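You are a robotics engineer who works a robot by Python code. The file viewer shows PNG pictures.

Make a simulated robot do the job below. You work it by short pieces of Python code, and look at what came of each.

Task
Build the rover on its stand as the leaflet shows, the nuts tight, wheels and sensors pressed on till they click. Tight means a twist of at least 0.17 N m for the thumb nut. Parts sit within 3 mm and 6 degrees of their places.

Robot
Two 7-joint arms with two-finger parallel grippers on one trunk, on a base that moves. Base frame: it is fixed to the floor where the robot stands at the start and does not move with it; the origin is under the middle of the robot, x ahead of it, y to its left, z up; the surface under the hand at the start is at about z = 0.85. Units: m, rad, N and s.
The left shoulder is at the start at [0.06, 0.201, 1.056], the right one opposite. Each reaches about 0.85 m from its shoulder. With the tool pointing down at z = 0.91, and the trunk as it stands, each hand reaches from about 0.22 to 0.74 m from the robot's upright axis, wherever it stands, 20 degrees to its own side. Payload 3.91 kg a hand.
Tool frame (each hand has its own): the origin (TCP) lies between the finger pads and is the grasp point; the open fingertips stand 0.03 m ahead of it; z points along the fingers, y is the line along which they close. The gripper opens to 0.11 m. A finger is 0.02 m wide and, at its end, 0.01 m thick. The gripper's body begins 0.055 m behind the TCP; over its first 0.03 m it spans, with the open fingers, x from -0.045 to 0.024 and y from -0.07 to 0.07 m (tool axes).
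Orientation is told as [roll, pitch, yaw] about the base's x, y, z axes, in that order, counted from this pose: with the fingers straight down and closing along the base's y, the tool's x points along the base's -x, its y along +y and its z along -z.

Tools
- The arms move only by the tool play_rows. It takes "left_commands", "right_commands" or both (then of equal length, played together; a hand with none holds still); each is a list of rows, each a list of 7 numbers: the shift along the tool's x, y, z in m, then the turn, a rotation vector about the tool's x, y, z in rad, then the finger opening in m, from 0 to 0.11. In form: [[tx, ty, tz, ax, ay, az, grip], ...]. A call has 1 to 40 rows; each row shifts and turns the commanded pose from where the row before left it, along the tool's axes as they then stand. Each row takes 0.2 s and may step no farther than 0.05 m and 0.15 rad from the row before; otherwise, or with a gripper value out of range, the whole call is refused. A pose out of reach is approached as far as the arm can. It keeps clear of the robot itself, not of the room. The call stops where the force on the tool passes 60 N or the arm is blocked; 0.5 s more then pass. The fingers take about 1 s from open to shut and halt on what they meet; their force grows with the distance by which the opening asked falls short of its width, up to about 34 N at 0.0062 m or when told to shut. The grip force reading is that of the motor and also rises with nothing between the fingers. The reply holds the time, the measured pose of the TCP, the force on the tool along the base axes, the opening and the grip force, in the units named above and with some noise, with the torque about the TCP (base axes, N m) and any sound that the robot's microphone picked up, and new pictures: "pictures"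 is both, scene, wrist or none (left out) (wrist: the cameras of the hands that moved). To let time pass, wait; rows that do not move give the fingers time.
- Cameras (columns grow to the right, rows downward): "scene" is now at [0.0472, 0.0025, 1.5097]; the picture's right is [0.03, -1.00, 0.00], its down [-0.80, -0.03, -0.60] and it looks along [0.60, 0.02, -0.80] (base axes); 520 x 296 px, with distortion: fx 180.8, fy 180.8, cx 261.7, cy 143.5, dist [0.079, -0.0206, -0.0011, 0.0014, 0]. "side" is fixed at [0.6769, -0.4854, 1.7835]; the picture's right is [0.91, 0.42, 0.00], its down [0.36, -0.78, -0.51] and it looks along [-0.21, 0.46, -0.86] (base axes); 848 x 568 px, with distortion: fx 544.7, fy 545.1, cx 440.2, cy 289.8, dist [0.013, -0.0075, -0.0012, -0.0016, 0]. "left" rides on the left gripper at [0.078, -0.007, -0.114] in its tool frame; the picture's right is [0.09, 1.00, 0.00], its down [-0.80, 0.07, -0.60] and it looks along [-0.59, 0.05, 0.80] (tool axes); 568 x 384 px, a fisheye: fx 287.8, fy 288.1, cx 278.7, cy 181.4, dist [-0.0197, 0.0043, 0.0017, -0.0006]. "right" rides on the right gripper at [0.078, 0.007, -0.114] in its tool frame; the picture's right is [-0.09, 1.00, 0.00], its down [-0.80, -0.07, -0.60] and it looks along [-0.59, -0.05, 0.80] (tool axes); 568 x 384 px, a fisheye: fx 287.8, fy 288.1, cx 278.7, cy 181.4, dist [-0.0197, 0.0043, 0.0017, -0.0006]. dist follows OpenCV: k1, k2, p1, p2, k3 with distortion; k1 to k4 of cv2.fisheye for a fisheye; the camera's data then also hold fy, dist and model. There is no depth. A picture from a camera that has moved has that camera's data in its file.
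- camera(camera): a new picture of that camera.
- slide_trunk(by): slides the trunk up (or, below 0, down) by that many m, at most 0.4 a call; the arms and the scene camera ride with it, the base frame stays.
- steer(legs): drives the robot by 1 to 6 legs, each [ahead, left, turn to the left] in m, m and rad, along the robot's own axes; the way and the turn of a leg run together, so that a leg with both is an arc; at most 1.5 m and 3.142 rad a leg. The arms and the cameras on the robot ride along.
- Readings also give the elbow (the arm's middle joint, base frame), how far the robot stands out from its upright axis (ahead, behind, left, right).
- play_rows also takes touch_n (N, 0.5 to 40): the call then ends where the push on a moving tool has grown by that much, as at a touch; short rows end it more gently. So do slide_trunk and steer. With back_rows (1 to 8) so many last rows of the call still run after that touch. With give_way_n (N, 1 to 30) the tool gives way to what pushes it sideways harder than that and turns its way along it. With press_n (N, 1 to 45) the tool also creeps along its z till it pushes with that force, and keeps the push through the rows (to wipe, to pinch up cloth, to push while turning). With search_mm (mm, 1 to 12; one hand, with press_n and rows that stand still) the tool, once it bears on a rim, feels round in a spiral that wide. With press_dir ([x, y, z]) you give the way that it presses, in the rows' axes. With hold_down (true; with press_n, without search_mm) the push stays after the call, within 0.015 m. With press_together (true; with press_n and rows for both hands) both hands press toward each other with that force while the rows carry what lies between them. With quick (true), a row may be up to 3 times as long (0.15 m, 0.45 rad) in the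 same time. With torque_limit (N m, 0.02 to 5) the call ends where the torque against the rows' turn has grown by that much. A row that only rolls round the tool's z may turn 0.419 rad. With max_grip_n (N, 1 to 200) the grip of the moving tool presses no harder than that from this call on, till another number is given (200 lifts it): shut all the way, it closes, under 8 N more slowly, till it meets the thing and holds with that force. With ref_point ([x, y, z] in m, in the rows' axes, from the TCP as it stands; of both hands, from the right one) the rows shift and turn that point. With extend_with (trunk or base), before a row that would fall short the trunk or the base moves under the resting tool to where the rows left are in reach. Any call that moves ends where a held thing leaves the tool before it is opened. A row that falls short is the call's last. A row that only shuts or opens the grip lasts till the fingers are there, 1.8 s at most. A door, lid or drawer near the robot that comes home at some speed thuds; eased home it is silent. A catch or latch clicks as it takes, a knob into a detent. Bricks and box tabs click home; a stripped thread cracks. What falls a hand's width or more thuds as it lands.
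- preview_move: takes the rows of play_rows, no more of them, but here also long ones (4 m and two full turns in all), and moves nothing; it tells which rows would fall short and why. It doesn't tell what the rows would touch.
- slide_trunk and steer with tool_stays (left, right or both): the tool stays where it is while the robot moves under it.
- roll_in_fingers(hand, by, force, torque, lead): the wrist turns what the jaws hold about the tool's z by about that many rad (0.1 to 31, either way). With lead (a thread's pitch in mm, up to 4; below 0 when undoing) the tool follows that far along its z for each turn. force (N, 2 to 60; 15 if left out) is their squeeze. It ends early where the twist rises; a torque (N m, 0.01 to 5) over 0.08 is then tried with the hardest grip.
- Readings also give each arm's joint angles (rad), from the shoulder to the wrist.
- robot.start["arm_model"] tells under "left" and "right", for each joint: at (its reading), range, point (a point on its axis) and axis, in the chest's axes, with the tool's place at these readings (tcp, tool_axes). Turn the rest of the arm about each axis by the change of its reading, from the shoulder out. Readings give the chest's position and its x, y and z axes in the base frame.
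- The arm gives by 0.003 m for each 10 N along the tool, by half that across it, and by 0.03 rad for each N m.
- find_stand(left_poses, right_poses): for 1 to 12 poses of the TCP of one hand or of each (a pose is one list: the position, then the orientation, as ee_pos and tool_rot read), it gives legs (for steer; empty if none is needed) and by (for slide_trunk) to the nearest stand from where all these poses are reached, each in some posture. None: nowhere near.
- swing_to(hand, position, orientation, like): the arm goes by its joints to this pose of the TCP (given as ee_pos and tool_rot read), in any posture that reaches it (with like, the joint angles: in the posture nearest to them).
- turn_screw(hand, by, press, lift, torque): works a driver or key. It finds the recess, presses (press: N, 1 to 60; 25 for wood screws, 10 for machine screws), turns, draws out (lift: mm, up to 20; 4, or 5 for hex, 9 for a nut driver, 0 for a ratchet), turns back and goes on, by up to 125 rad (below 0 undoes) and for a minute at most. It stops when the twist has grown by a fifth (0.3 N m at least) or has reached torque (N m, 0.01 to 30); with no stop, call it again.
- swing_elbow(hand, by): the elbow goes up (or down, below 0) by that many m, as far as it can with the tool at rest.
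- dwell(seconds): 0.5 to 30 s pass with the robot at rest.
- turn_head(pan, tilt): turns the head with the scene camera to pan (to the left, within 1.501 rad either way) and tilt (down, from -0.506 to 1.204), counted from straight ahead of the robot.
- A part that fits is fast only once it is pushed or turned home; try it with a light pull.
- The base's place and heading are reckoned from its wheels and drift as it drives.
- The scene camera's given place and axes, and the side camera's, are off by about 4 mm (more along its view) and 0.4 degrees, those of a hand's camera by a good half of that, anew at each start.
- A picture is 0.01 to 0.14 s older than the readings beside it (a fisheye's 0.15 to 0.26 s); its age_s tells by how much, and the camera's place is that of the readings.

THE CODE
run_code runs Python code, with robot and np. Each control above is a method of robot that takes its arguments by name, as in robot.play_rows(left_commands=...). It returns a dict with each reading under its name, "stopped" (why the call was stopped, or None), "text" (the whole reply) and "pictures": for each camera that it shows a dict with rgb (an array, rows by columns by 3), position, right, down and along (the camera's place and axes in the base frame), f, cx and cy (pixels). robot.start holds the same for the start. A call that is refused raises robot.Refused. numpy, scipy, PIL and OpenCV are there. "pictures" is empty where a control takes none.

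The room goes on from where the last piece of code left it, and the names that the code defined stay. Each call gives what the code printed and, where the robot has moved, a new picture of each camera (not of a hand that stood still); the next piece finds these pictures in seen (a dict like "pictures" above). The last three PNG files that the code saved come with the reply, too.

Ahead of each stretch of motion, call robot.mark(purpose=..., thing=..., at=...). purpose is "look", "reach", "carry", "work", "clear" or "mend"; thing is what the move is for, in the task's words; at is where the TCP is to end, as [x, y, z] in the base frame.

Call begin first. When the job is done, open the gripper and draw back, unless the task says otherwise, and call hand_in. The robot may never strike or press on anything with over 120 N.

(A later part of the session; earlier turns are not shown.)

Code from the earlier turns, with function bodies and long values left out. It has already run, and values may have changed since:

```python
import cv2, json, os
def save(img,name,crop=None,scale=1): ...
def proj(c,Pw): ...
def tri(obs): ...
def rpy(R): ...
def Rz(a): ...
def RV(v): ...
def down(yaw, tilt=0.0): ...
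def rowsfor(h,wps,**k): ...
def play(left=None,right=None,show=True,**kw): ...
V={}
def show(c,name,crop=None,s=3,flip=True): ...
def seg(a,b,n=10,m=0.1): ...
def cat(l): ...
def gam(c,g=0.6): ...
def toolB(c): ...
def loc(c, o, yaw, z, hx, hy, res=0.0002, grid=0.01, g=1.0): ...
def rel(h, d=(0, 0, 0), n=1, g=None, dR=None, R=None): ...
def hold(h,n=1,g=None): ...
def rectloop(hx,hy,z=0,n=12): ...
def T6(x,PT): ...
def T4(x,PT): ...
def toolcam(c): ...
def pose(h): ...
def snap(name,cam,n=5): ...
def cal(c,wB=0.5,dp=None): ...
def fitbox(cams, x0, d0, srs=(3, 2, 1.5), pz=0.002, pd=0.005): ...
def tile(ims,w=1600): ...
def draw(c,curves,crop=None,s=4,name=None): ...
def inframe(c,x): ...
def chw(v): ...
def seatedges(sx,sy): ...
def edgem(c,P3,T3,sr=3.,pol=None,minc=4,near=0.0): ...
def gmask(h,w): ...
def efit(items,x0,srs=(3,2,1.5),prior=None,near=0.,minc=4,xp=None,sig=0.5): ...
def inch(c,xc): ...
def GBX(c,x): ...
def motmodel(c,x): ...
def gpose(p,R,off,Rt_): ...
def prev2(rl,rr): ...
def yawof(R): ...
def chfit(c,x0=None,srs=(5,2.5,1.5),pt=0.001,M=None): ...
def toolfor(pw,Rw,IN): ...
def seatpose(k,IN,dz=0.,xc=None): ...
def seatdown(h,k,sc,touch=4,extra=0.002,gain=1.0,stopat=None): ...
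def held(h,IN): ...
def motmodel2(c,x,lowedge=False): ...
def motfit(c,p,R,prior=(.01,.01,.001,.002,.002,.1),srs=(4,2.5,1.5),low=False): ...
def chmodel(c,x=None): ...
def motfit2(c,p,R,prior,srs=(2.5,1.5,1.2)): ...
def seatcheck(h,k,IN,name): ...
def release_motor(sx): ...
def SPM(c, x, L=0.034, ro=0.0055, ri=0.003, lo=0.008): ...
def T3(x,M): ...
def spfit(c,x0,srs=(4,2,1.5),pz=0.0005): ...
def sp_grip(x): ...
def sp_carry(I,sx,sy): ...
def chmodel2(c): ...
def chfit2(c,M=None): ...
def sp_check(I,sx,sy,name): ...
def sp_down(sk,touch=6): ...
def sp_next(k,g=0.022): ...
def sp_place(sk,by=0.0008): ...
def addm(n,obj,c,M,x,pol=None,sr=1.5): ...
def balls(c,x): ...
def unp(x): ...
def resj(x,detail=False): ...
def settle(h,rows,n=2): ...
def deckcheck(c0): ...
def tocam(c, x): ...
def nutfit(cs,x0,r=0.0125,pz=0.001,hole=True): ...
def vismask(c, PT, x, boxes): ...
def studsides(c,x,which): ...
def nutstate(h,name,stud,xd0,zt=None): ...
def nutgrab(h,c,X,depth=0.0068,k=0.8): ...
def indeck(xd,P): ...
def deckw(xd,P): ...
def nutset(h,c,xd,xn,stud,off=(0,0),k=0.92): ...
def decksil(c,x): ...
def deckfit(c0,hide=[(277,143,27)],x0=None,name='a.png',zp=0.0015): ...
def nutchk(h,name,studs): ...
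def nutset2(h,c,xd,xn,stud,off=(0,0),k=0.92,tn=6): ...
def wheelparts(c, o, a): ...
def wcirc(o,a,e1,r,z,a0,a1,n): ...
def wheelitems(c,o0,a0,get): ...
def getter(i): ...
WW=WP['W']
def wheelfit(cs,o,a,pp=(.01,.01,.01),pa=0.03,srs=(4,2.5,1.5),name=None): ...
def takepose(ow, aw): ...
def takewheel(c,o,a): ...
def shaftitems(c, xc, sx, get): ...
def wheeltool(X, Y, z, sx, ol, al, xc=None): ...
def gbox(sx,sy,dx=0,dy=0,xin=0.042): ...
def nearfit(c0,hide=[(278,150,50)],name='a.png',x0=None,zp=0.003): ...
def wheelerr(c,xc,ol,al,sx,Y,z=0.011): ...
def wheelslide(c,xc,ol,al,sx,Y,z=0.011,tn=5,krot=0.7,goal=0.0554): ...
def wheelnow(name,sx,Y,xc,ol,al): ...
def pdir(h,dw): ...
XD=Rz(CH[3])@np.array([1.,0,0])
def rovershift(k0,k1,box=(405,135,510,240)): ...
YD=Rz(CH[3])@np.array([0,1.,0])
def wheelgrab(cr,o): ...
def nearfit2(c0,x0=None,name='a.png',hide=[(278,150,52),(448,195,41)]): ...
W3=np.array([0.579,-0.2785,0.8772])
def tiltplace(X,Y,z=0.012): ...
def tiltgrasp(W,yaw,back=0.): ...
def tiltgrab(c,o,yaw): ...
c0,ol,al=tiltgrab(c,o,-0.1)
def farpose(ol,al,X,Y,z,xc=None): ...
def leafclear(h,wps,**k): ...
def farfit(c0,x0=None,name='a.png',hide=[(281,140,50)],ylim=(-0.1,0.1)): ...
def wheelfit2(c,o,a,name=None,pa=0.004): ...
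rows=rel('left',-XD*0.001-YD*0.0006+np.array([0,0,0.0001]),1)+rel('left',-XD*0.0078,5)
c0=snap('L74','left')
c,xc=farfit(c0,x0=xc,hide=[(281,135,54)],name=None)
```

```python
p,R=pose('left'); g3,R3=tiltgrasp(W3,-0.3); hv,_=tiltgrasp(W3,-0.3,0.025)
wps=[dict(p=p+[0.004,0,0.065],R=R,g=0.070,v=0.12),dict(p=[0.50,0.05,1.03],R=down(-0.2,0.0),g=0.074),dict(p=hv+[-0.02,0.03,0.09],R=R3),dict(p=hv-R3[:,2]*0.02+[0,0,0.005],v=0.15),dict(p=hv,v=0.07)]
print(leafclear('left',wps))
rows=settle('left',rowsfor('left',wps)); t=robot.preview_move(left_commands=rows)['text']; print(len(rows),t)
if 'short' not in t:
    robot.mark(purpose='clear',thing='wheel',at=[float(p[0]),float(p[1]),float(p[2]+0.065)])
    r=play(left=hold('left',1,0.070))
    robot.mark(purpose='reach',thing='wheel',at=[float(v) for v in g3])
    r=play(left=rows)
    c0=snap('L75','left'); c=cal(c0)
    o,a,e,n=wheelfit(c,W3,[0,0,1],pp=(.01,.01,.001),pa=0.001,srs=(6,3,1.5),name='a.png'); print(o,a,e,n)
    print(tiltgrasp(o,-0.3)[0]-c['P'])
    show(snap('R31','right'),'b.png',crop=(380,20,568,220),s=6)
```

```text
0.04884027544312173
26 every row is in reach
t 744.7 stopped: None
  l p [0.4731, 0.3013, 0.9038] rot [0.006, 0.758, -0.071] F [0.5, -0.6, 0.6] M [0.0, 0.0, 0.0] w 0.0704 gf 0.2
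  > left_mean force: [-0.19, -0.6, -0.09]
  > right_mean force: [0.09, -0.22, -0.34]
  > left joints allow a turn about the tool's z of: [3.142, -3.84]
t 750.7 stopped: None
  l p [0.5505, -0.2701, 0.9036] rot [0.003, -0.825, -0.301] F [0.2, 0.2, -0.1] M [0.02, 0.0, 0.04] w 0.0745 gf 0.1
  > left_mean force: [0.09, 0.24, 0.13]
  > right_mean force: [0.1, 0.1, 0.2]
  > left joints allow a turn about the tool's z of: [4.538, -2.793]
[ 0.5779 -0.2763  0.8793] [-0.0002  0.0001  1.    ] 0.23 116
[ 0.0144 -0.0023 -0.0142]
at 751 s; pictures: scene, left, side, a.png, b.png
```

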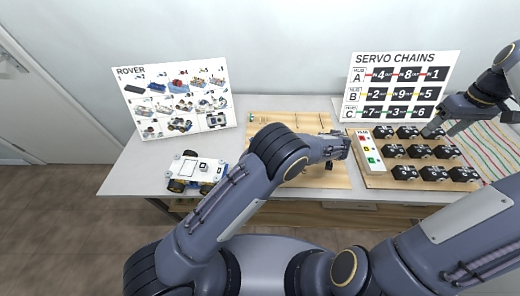

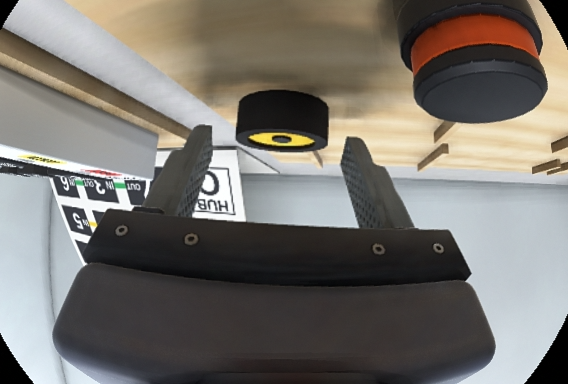

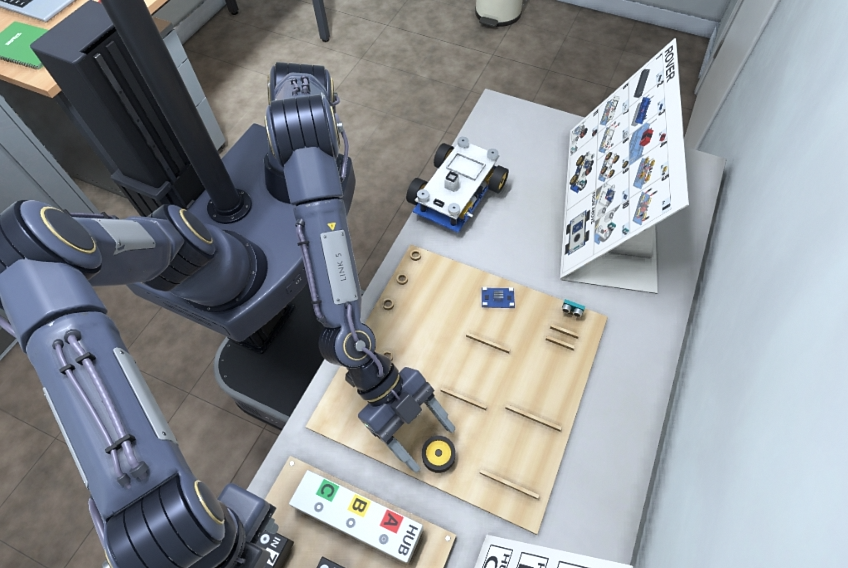

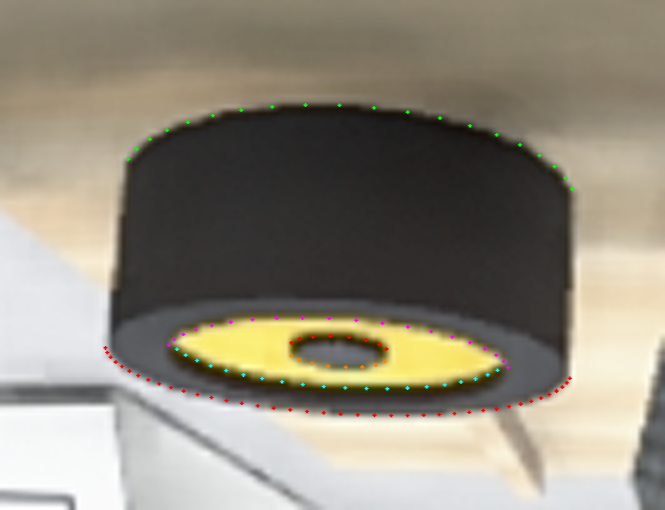

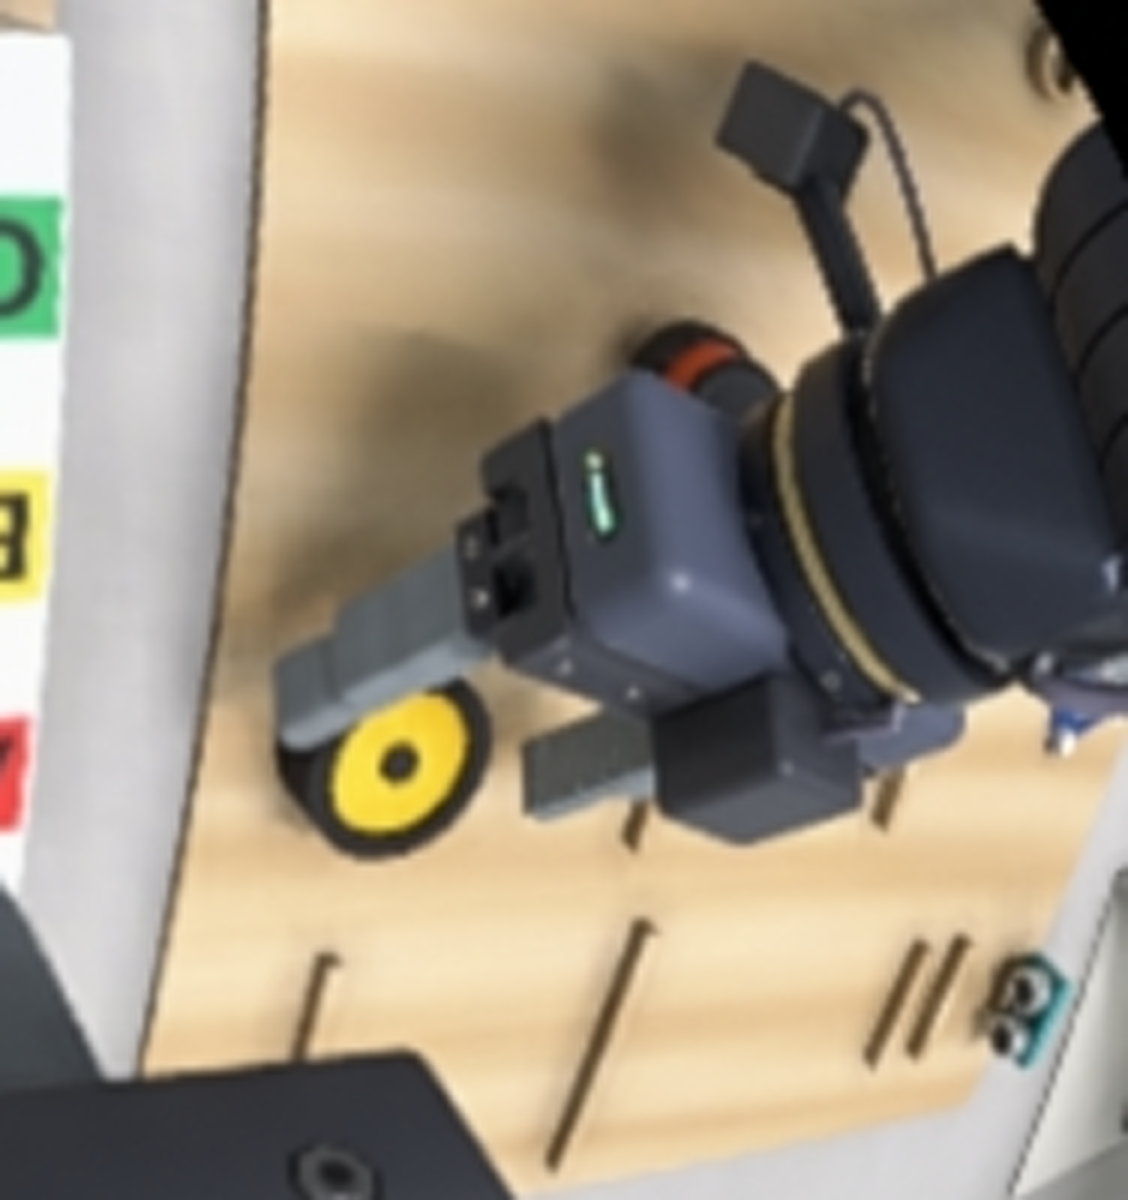

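```python
cr=cal(V['R31']); S=cal(V['S12'])
Xl,res=tri([(c,(479,95)),(S,(406.5,386))]); print(Xl,res)
g,Rg=tiltgrasp(o,-0.3); low=min((g+Rg@[0.024,y_,z_])[2] for y_ in(-0.07,0.07) for z_ in(-0.055,-0.085,-0.11)); print('body low',low)
if low-Xl[2]>0.012:
    c0,ol,al=tiltgrab(c,o,-0.3); V['L76']=c0
```

```text
[ 0.483  -0.2017  0.8885] [array([-3.1, -1. ]), array([ 0.1, -0.5])]
body low 0.9090094379973515
[ 0.0153 -0.0026 -0.0142]
t 753.0 stopped: None
  l p [0.5635, -0.2731, 0.889] rot [0.008, -0.83, -0.307] F [-0.3, 0.3, 0.0] M [-0.01, 0.05, -0.01] w 0.0544 gf 33.5
  > left_mean force: [0.14, 0.05, 0.13]
  > right_mean force: [-0.13, 0.25, 0.01]
  > left joints allow a turn about the tool's z of: [4.538, -2.793]
in hand [ 0.0008 -0.0002 -0.0176] [0.7351 0.0036 0.678 ] 0.27 104 world [ 0.5765 -0.2766  0.8777] expected [ 0.0028  0.0006 -0.0175]
at 753 s; pictures: scene, left, side, a.png
```

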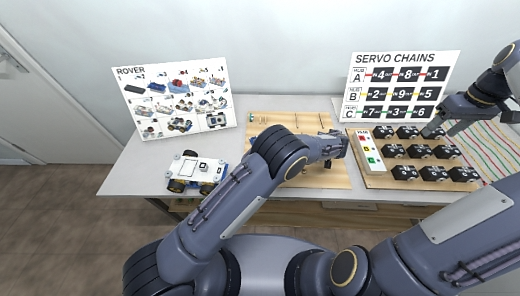

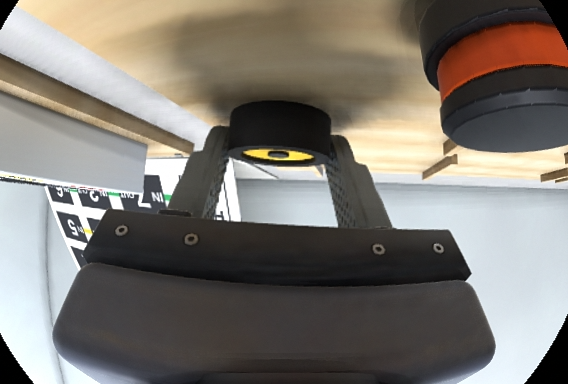

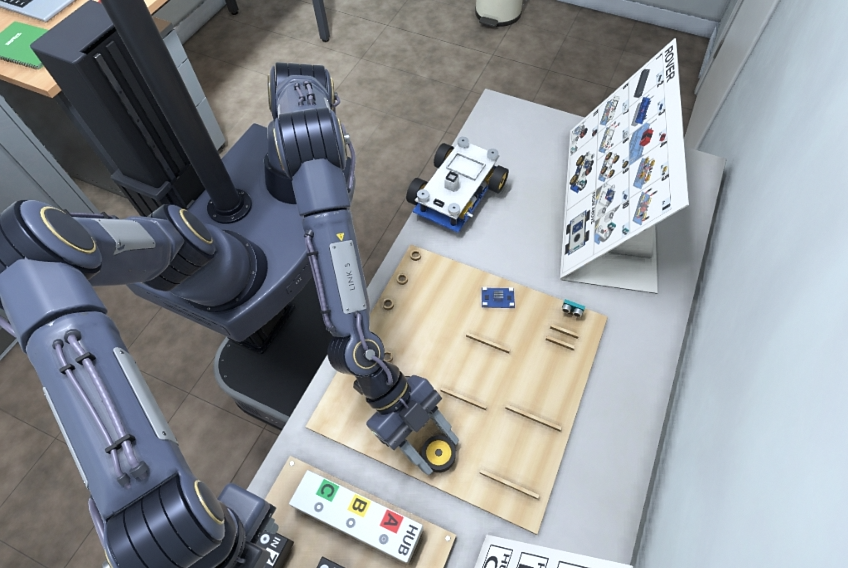

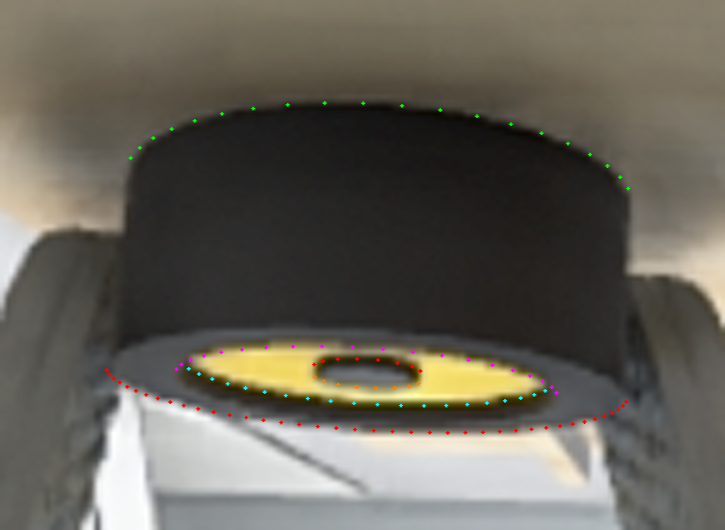

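```python
p,R=pose('left'); hv,Rp=farpose(ol,al,0.072,-0.058,0.0138); print(hv,rpy(Rp))
wps=[dict(p=p+[0,0,0.075],R=R,v=0.15),dict(p=[0.53,-0.03,1.01],R=down(-0.18,0.0),w=0.65),dict(p=hv+[0.004,-0.03,0.07],R=Rp),dict(p=hv+[0.004,0,0.02],v=0.12),dict(p=hv,v=0.05)]
print('leaflet',leafclear('left',wps))
rows=settle('left',rowsfor('left',wps)); t=robot.preview_move(left_commands=rows)['text']; print(len(rows),t)
robot.mark(purpose='carry',thing='wheel',at=[float(v) for v in hv-XD*0.015])
if 'short' not in t and leafclear('left',wps)>0.025:
    r=play(left=rows); print(r['left_joint angles'])
    c0=snap('L77','left'); c,xc=farfit(c0,ylim=(-0.1,0.025))
    ol2,al2,e,n=wheelfit2(toolcam(c0),ol,al); print(ol2,al2,e,n)
    wheelerr(c,xc,ol,al,1,-0.058); wheelerr(c,xc,ol2,al2,1,-0.058)
    it=shaftitems(c,xc,1,lambda x:(x[0],x[1],0.065)); print(efit(it,[-0.058,0.0115],srs=(2,1.5),prior=[.002,1e-5]))
    cc=tocam(c,xc); print('mounted',wheelfit(cc,[0.0785,0.058,0.0115],[1,0,0],name='b.png'))
```

```text
[0.4806 0.1844 0.9049] [ 0.      0.745  -0.0836]
leaflet 0.07017577328991423
24 every row is in reach
t 757.9 stopped: None
  l p [0.4826, 0.1836, 0.9041] rot [-0.008, 0.745, -0.089] F [1.3, -0.5, -0.3] M [-0.02, 0.02, 0.0] w 0.0544 gf 33.8
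  > left_mean force: [0.26, -0.28, -0.51]
  > right_mean force: [0.14, -0.12, 0.29]
  > left joints allow a turn about the tool's z of: [3.491, -3.491]
[0.045, 1.082, 0.19, 1.068, -0.401, 1.819, 0.239]
chassis [ 0.3812  0.2509  0.8776 -0.0005  0.     -0.0856] 0.12 65
[ 0.0012 -0.0002 -0.0184] [0.7357 0.0048 0.6773] 0.36 88
inner face centre - shaft tip [ 0.0087 -0.0002  0.0023] axis [ 1.      0.005  -0.0015]
inner face centre - shaft tip [ 0.0084 -0.0002  0.0016] axis [ 1.      0.0061 -0.0025]
(array([-0.0584,  0.0115]), 0.35, 10)
mounted (array([0.078 , 0.0571, 0.0122]), array([ 1.    ,  0.0023, -0.0057]), 0.19, 115)
at 758 s; pictures: scene, left, side, a.png, b.png
```

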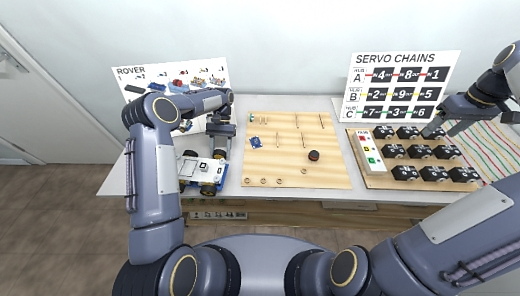

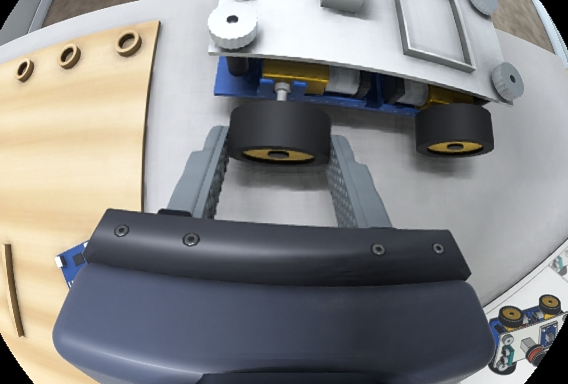

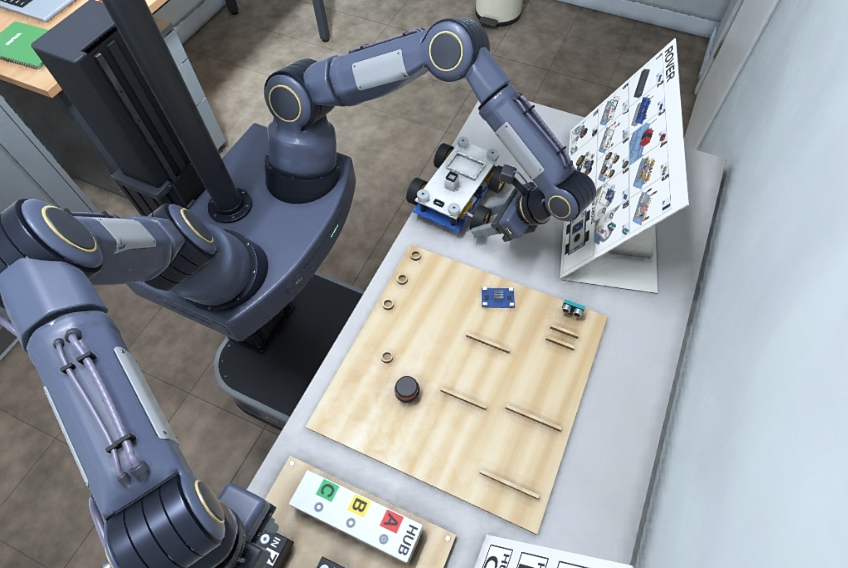

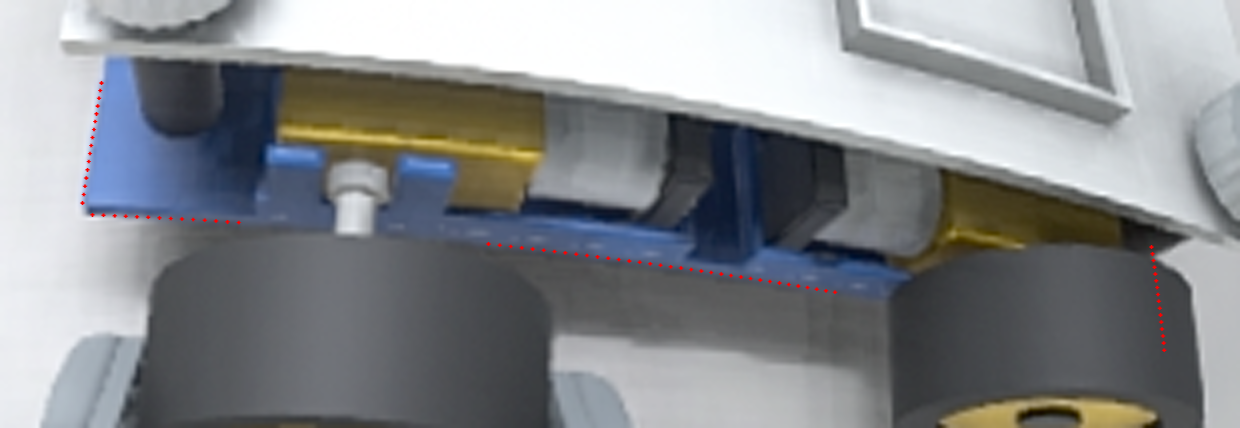

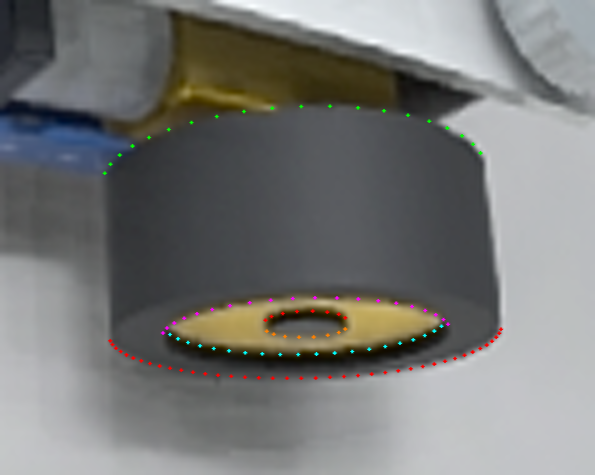

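```python
cd,xd=deckfit(c0,hide=[(232,22,28),(507,80,22),(485,3,20)],name='a.png',zp=0.003); print('deck in chassis',indeck(xc,xd[:3]))
Pu,Ru=inch(c,xd); print('wheel in deck frame',Pu+Ru@(ol-al*WW))
c3,xd3=deckfit(V['L73'],hide=[(348,65,28),(43,66,22)],name=None,zp=0.003)
ol3,al3=np.array([0.0022,-0.0003,-0.0166]),np.array([0.7314,-0.0035,0.6819]); Pu,Ru=inch(c3,xd3); print('third, seated',Pu+Ru@(ol3-al3*WW))
```

```text
deck [ 0.3786  0.2505  0.915  -0.0003 -0.     -0.0854] 0.1 51
deck in chassis [-0.0025 -0.0005  0.0374]
wheel in deck frame [ 0.0762 -0.0577 -0.0241]
deck [ 0.3792  0.2519  0.9144  0.0009  0.     -0.073 ] 0.32 56
third, seated [ 0.0585  0.0571 -0.0228]
at 758 s; pictures: a.png
```

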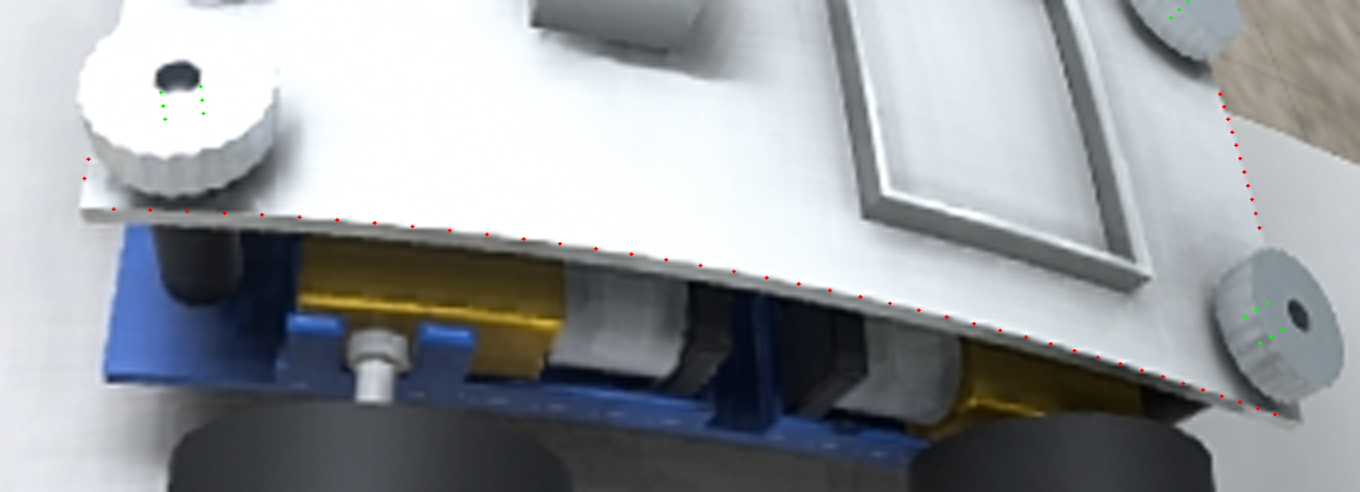

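```python
r=wheelslide(c,xc,ol,al,1,-0.0583,z=0.0139,krot=0.7,goal=0.0556,tn=8)
c0=snap('L78','left'); c,xc=farfit(c0,x0=xc,ylim=(-0.1,0.025),hide=[(281,135,54)]); wheelerr(c,xc,ol,al,1,-0.058);
```

```text
err [ 0.0087  0.0002 -0.0006] w [ 0.     -0.001  -0.0035]
t 760.5 stopped: None
  l p [0.4646, 0.1852, 0.9053] rot [-0.008, 0.743, -0.089] F [2.1, -0.6, -0.6] M [0.02, -0.11, -0.04] w 0.0544 gf 34.3
  > left_mean force: [2.73, -0.58, -1.25]
  > right_mean force: [-0.3, 0.35, 0.01]
  > left joints allow a turn about the tool's z of: [3.491, -3.665]
  > heard: snap
chassis [ 0.3806  0.2514  0.8776 -0.0008  0.0001 -0.0888] 0.11 53
inner face centre - shaft tip [-0.0082  0.      0.0028] axis [1.     0.0087 0.0008]
at 761 s; pictures: scene, left, side, a.png
```

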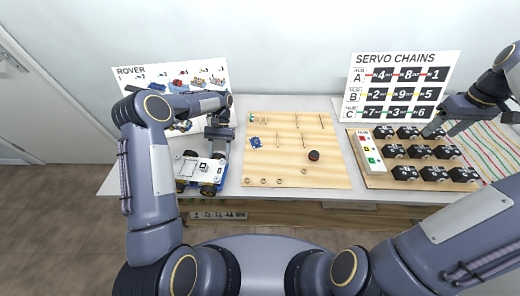

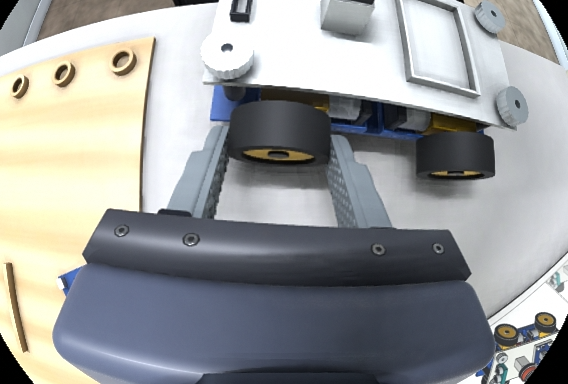

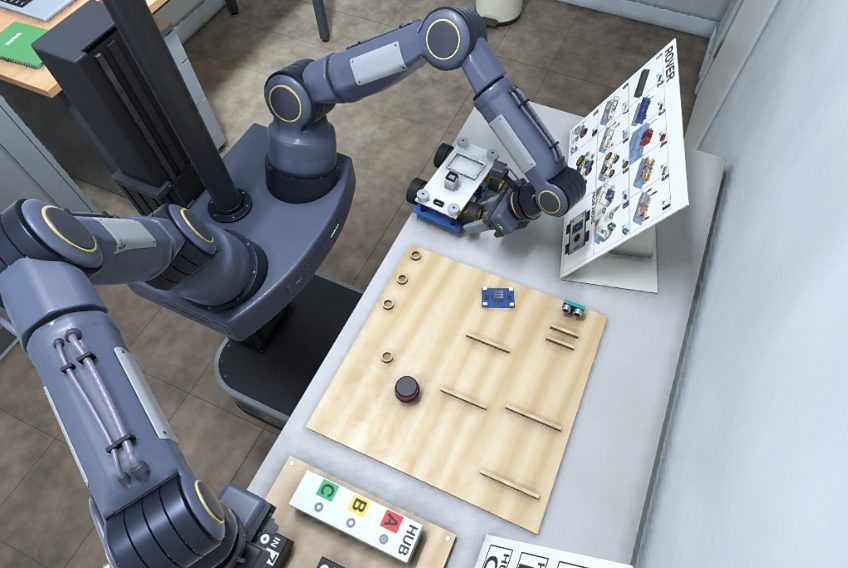

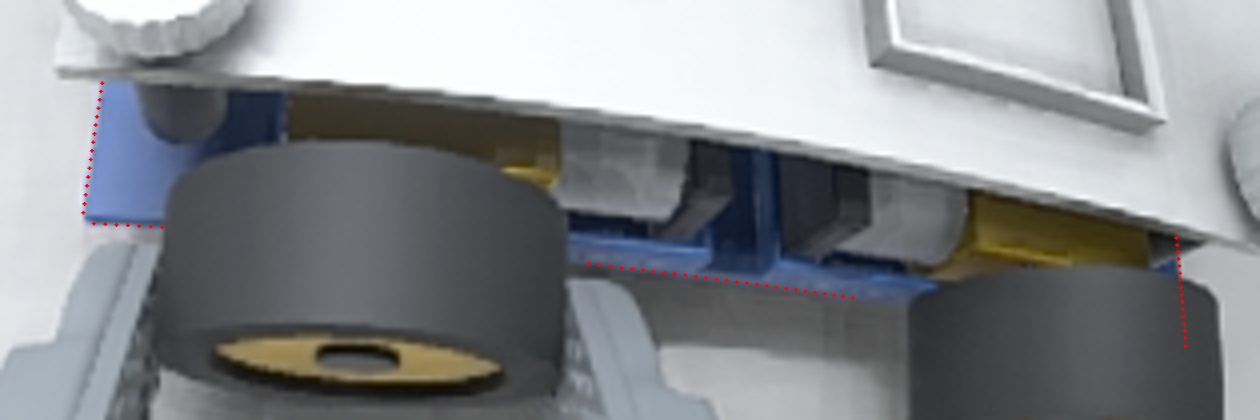

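```python
r=play(left=settle('left',rel('left',XD*0.0046,4),3),touch_n=9)
c0=snap('L79','left'); c,xc=farfit(c0,x0=xc,ylim=(-0.1,0.025),hide=[(281,135,54)],name=None); wheelerr(c,xc,ol,al,1,-0.058);
def gather(X,rad_,maxd,size=390,g=0.8,excl=()):
    ims=[];ks=[]
    for k,v in V.items():
        if not isinstance(v,dict) or v.get('cam') not in('left','right') or k.startswith('dk') or 'tp' not in v or k=='tmp' or k in excl: continue
        cc=cal(v); d=X-cc['position']
        if d@cc['along']<0.03: continue
        u,w=proj(cc,X[None])[0]; D=np.linalg.norm(d); rp=int(rad_/D*288)
        if rp*0.6<u<568-rp*0.6 and rp*0.6<w<384-rp and D<maxd and not gmask(v['cam'],v.get('w',0.11))[max(0,int(w)-rp//2):int(w)+rp//2,max(0,int(u)-rp//2):int(u)+rp//2].any():
            ks.append((k,round(D,3),round(np.degrees(np.arccos(-d[2]/D)))))
            im=draw(gam(cc,g),[],(int(u)-rp,int(w)-rp,int(u)+rp,int(w)+rp),4); im=cv2.resize(im,(size,size*im.shape[0]//im.shape[1])); cv2.putText(im,k,(3,14),0,0.5,(255,0,0),1); ims.append(im)
    return ks,ims
XC=np.array([0.555,0.04,0.862]); ks,ims=gather(XC,0.045,0.30); print(ks); save(tile(ims[:16],1600),'a.png')
```

```text
t 762.1 stopped: None
  l p [0.4658, 0.1858, 0.9038] rot [-0.008, 0.752, -0.089] F [-3.9, -0.7, -0.3] M [-0.04, 0.0, 0.03] w 0.0544 gf 34.1
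  > left_mean force: [-4.29, -0.19, -0.51]
  > right_mean force: [0.14, -0.09, -0.13]
  > left joints allow a turn about the tool's z of: [3.491, -3.665]
chassis [ 0.3805  0.2517  0.877  -0.0008  0.0001 -0.0877] 0.12 51
inner face centre - shaft tip [-0.0075 -0.0003  0.0028] axis [ 0.9999  0.0082 -0.0066]
[('L26', np.float64(0.281), 51), ('Lsp_sp2', np.float64(0.264), 47), ('L36', np.float64(0.277), 46), ('L37', np.float64(0.277), 46), ('L38', np.float64(0.253), 52), ('R18', np.float64(0.293), 40), ('R19', np.float64(0.273), 41)]
at 762 s; pictures: scene, side, a.png
```

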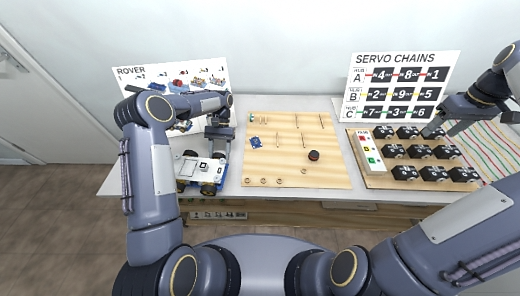

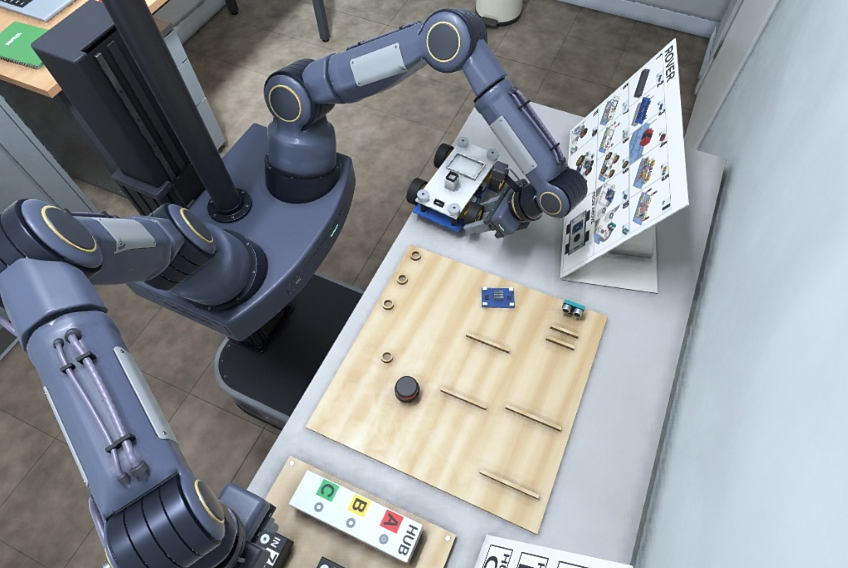

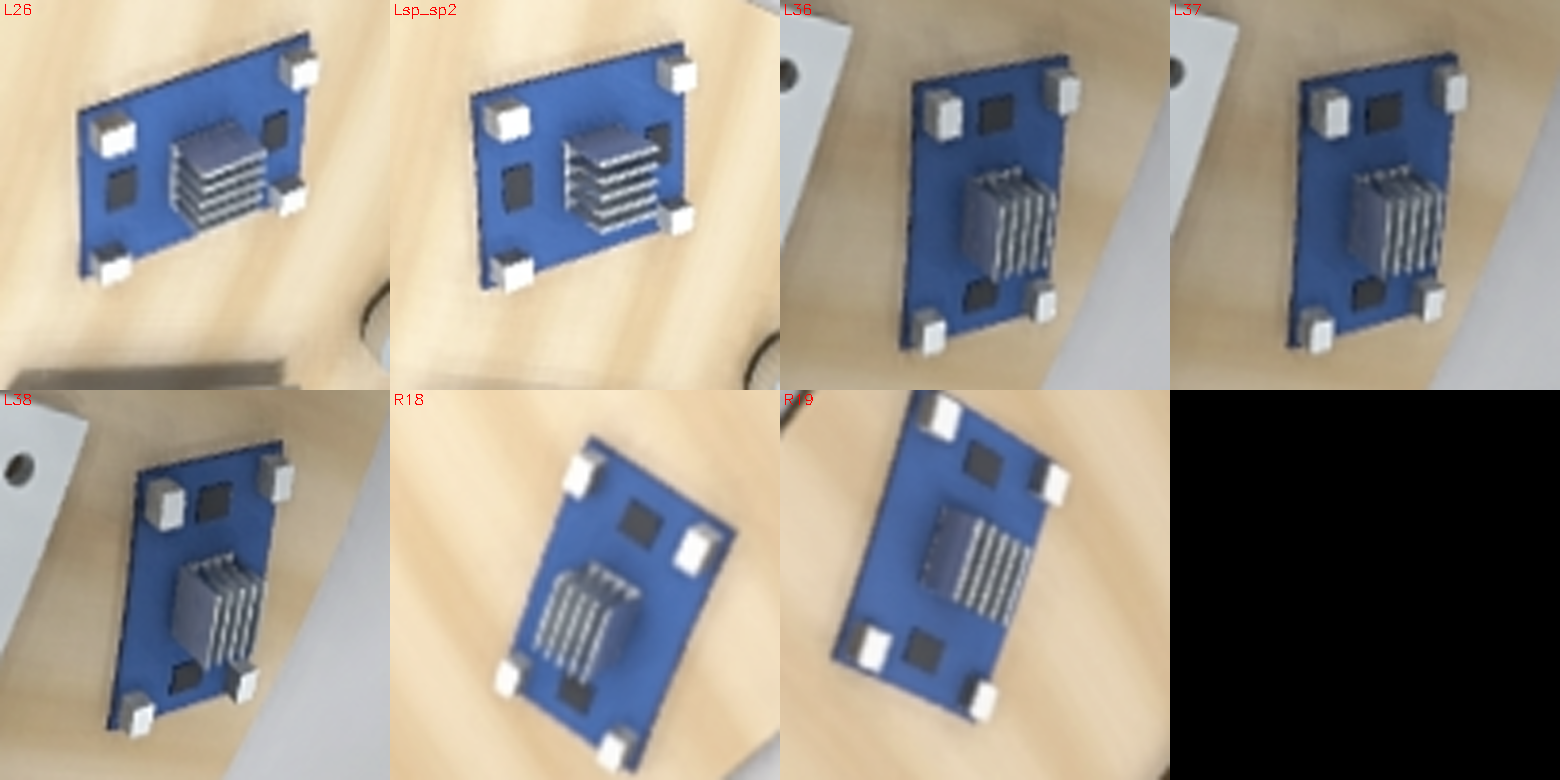

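```python
keys=['L26','Lsp_sp2','L37','L38','R18','R19','L55','L64']; cs=[cal(V[k]) for k in keys]
save(tile([loc(cc,(0.555,0.04),0.35,0.8572,0.045,0.035,res=0.00018) for cc in (cs[1],cs[3],cs[5],cs[6])],1700),'a.png')
```

```text
at 762 s; pictures: a.png
```

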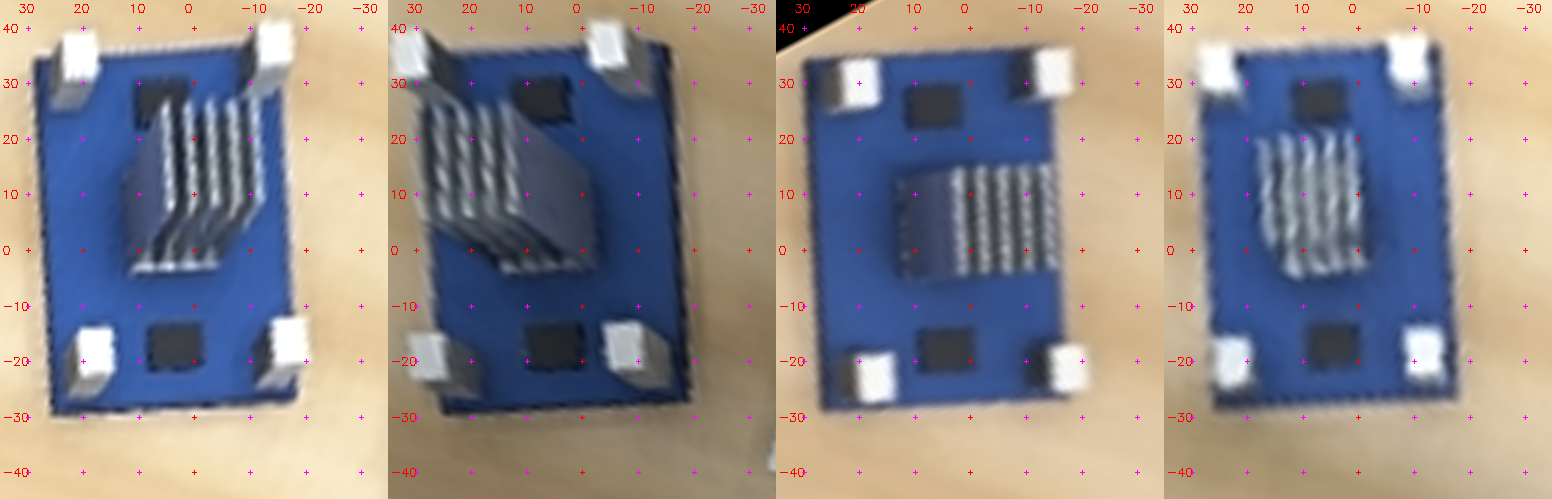

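```python
PC=dict(hx=0.032,hy=0.022,th=0.0016,sx=0.009,sy=0.008,sh=0.014)
def pcbsil(c,x,P=PC,n=14):
    # x: pose of the board's top face centre
    cl=RV(x[3:6]).T@(c['position']-x[:3]); hx,hy=P['hx'],P['hy']; zb=lambda v:-P['th'] if v else 0
    f=lambda P:cat([seg([s*P['hx'],-P['hy'],zb(cl[0]*s>hx)],[s*P['hx'],P['hy'],zb(cl[0]*s>hx)],n,0.06) for s in(-1,1)]+[seg([-P['hx'],s*P['hy'],zb(cl[1]*s>hy)],[P['hx'],s*P['hy'],zb(cl[1]*s>hy)],n+6,0.05) for s in(-1,1)])
    return f
x6=np.r_[np.array([0.555,0.04,0])+Rz(0.35)@[0.0042,0.005,0.8572],0,0,0.40]
its=[]
for i,cc in enumerate(cs):
    f=pcbsil(cc,x6)
    its.append((cc,(lambda f,i:lambda x:T4(np.r_[x[:3]+x[6+3*i:9+3*i],x[3]],f(dict(PC,hx=x[4],hy=x[5]))))(f,i),'blue'))
x,e,n=efit(its,np.r_[x6[:3],0.40,0.032,0.022,np.zeros(3*len(cs))],srs=(4,2,1.5),prior=[.01,.01,.002,.1,.002,.002]+[.001,.001,.0007]*len(cs)); print(x[:6],e,n)
XP=x[:4].copy(); PC['hx'],PC['hy']=x[4],x[5]
def sinkcurves(xp): return [T4(xp,cat(rectloop(PC['sx'],PC['sy'],z,5))) for z in(0,PC['sh'])]
save(tile([draw(cc,[its[i][1](x)]+sinkcurves(np.r_[x[:3]+x[6+3*i:9+3*i],x[3]]),None,6) for i,cc in enumerate(cs[:6])],1700),'a.png')
```

```text
[0.5569 0.0466 0.8577 0.405  0.0318 0.0217] 0.14 508
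at 762 s; pictures: a.png
```

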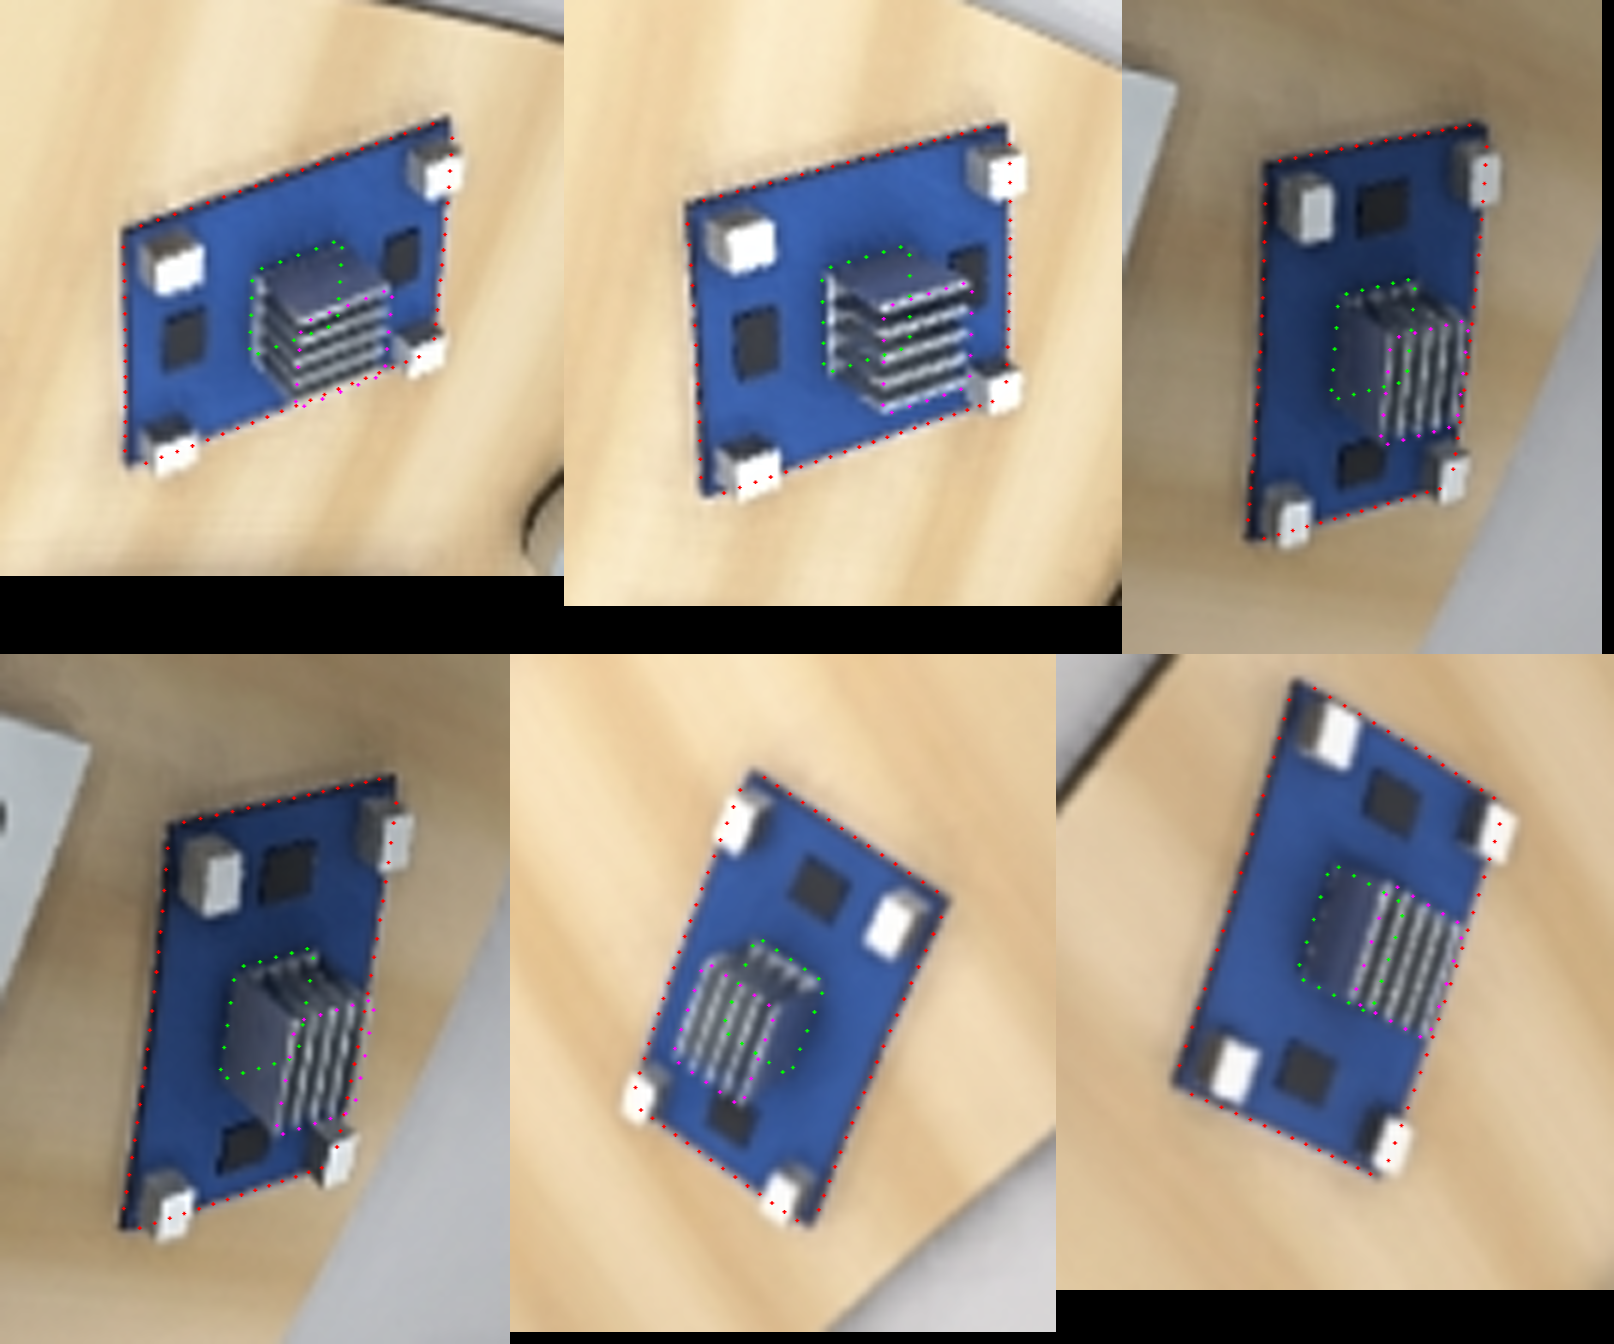

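```python
p,R=pose('left'); hv=XP[:3]+[0,0,0.014+0.010+0.030]; Rg=down(XP[3])
wps=[dict(p=p+[0.004,0,0.06],R=R,g=0.070,v=0.12),dict(p=hv+[-0.02,0.03,0.06],R=down(XP[3]*0.8,-0.1),g=0.030),dict(p=hv+[0,0,0.02],R=Rg,v=0.15),dict(p=hv,v=0.07)]
print(leafclear('left',wps))
rows=settle('left',rowsfor('left',wps)); t=robot.preview_move(left_commands=rows)['text']; print(len(rows),t,[r_[6] for r_ in rows])
if 'short' not in t:
    robot.mark(purpose='clear',thing='wheel',at=[float(p[0]),float(p[1]),float(p[2]+0.06)])
    r=play(left=hold('left',1,0.070))
    robot.mark(purpose='reach',thing='controller board',at=[float(XP[0]),float(XP[1]),0.8927])
    for i in range(min(4,len(rows))): rows[i][6]=0.070
    r=play(left=rows)
    c0=snap('L80','left'); c=cal(c0)
    x6=np.r_[XP[:3],0,0,XP[3]]; M=pcbsil(c,x6)(PC)
    x6,e,n=efit([(c,lambda x:T6(x,M),'blue')],x6,srs=(5,2.5,1.5),prior=[.01,.01,.001,.001,.001,.05]); print(x6,e,n,x6[:3]-c['P'],yawof(c['R']))
    draw(gam(c,0.8),[T6(x6,M)]+sinkcurves(np.r_[x6[:3],x6[5]]),None,None,'a.png')
```

```text
0.0825022663453254
17 every row is in reach [0.07, 0.07, 0.07, 0.03, 0.03, 0.03, 0.03, 0.03, 0.03, 0.03, 0.03, 0.03, 0.03, 0.03, 0.03, 0.03, 0.03]
t 763.3 stopped: None
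  l p [0.4657, 0.1857, 0.9038] rot [-0.005, 0.753, -0.089] F [0.0, -0.9, 0.6] M [-0.01, 0.0, 0.0] w 0.0702 gf 0.1
  > left_mean force: [-0.06, 0.18, -0.34]
  > right_mean force: [-0.24, -0.18, -0.04]
  > left joints allow a turn about the tool's z of: [3.491, -3.665]
t 766.8 stopped: None
  l p [0.5598, 0.0455, 0.9133] rot [0.005, -0.005, 0.4] F [-0.6, 0.0, 0.0] M [0.03, 0.01, -0.02] w 0.0304 gf 0.1
  > left_mean force: [0.22, 0.25, 0.17]
  > right_mean force: [-0.04, -0.12, 0.23]
  > left joints allow a turn about the tool's z of: [4.363, -2.793]
[ 0.557   0.0468  0.8582 -0.      0.0001  0.404 ] 0.13 46 [-0.0028  0.0011 -0.0546] -2.7423739986831657
at 767 s; pictures: scene, left, side, a.png
```

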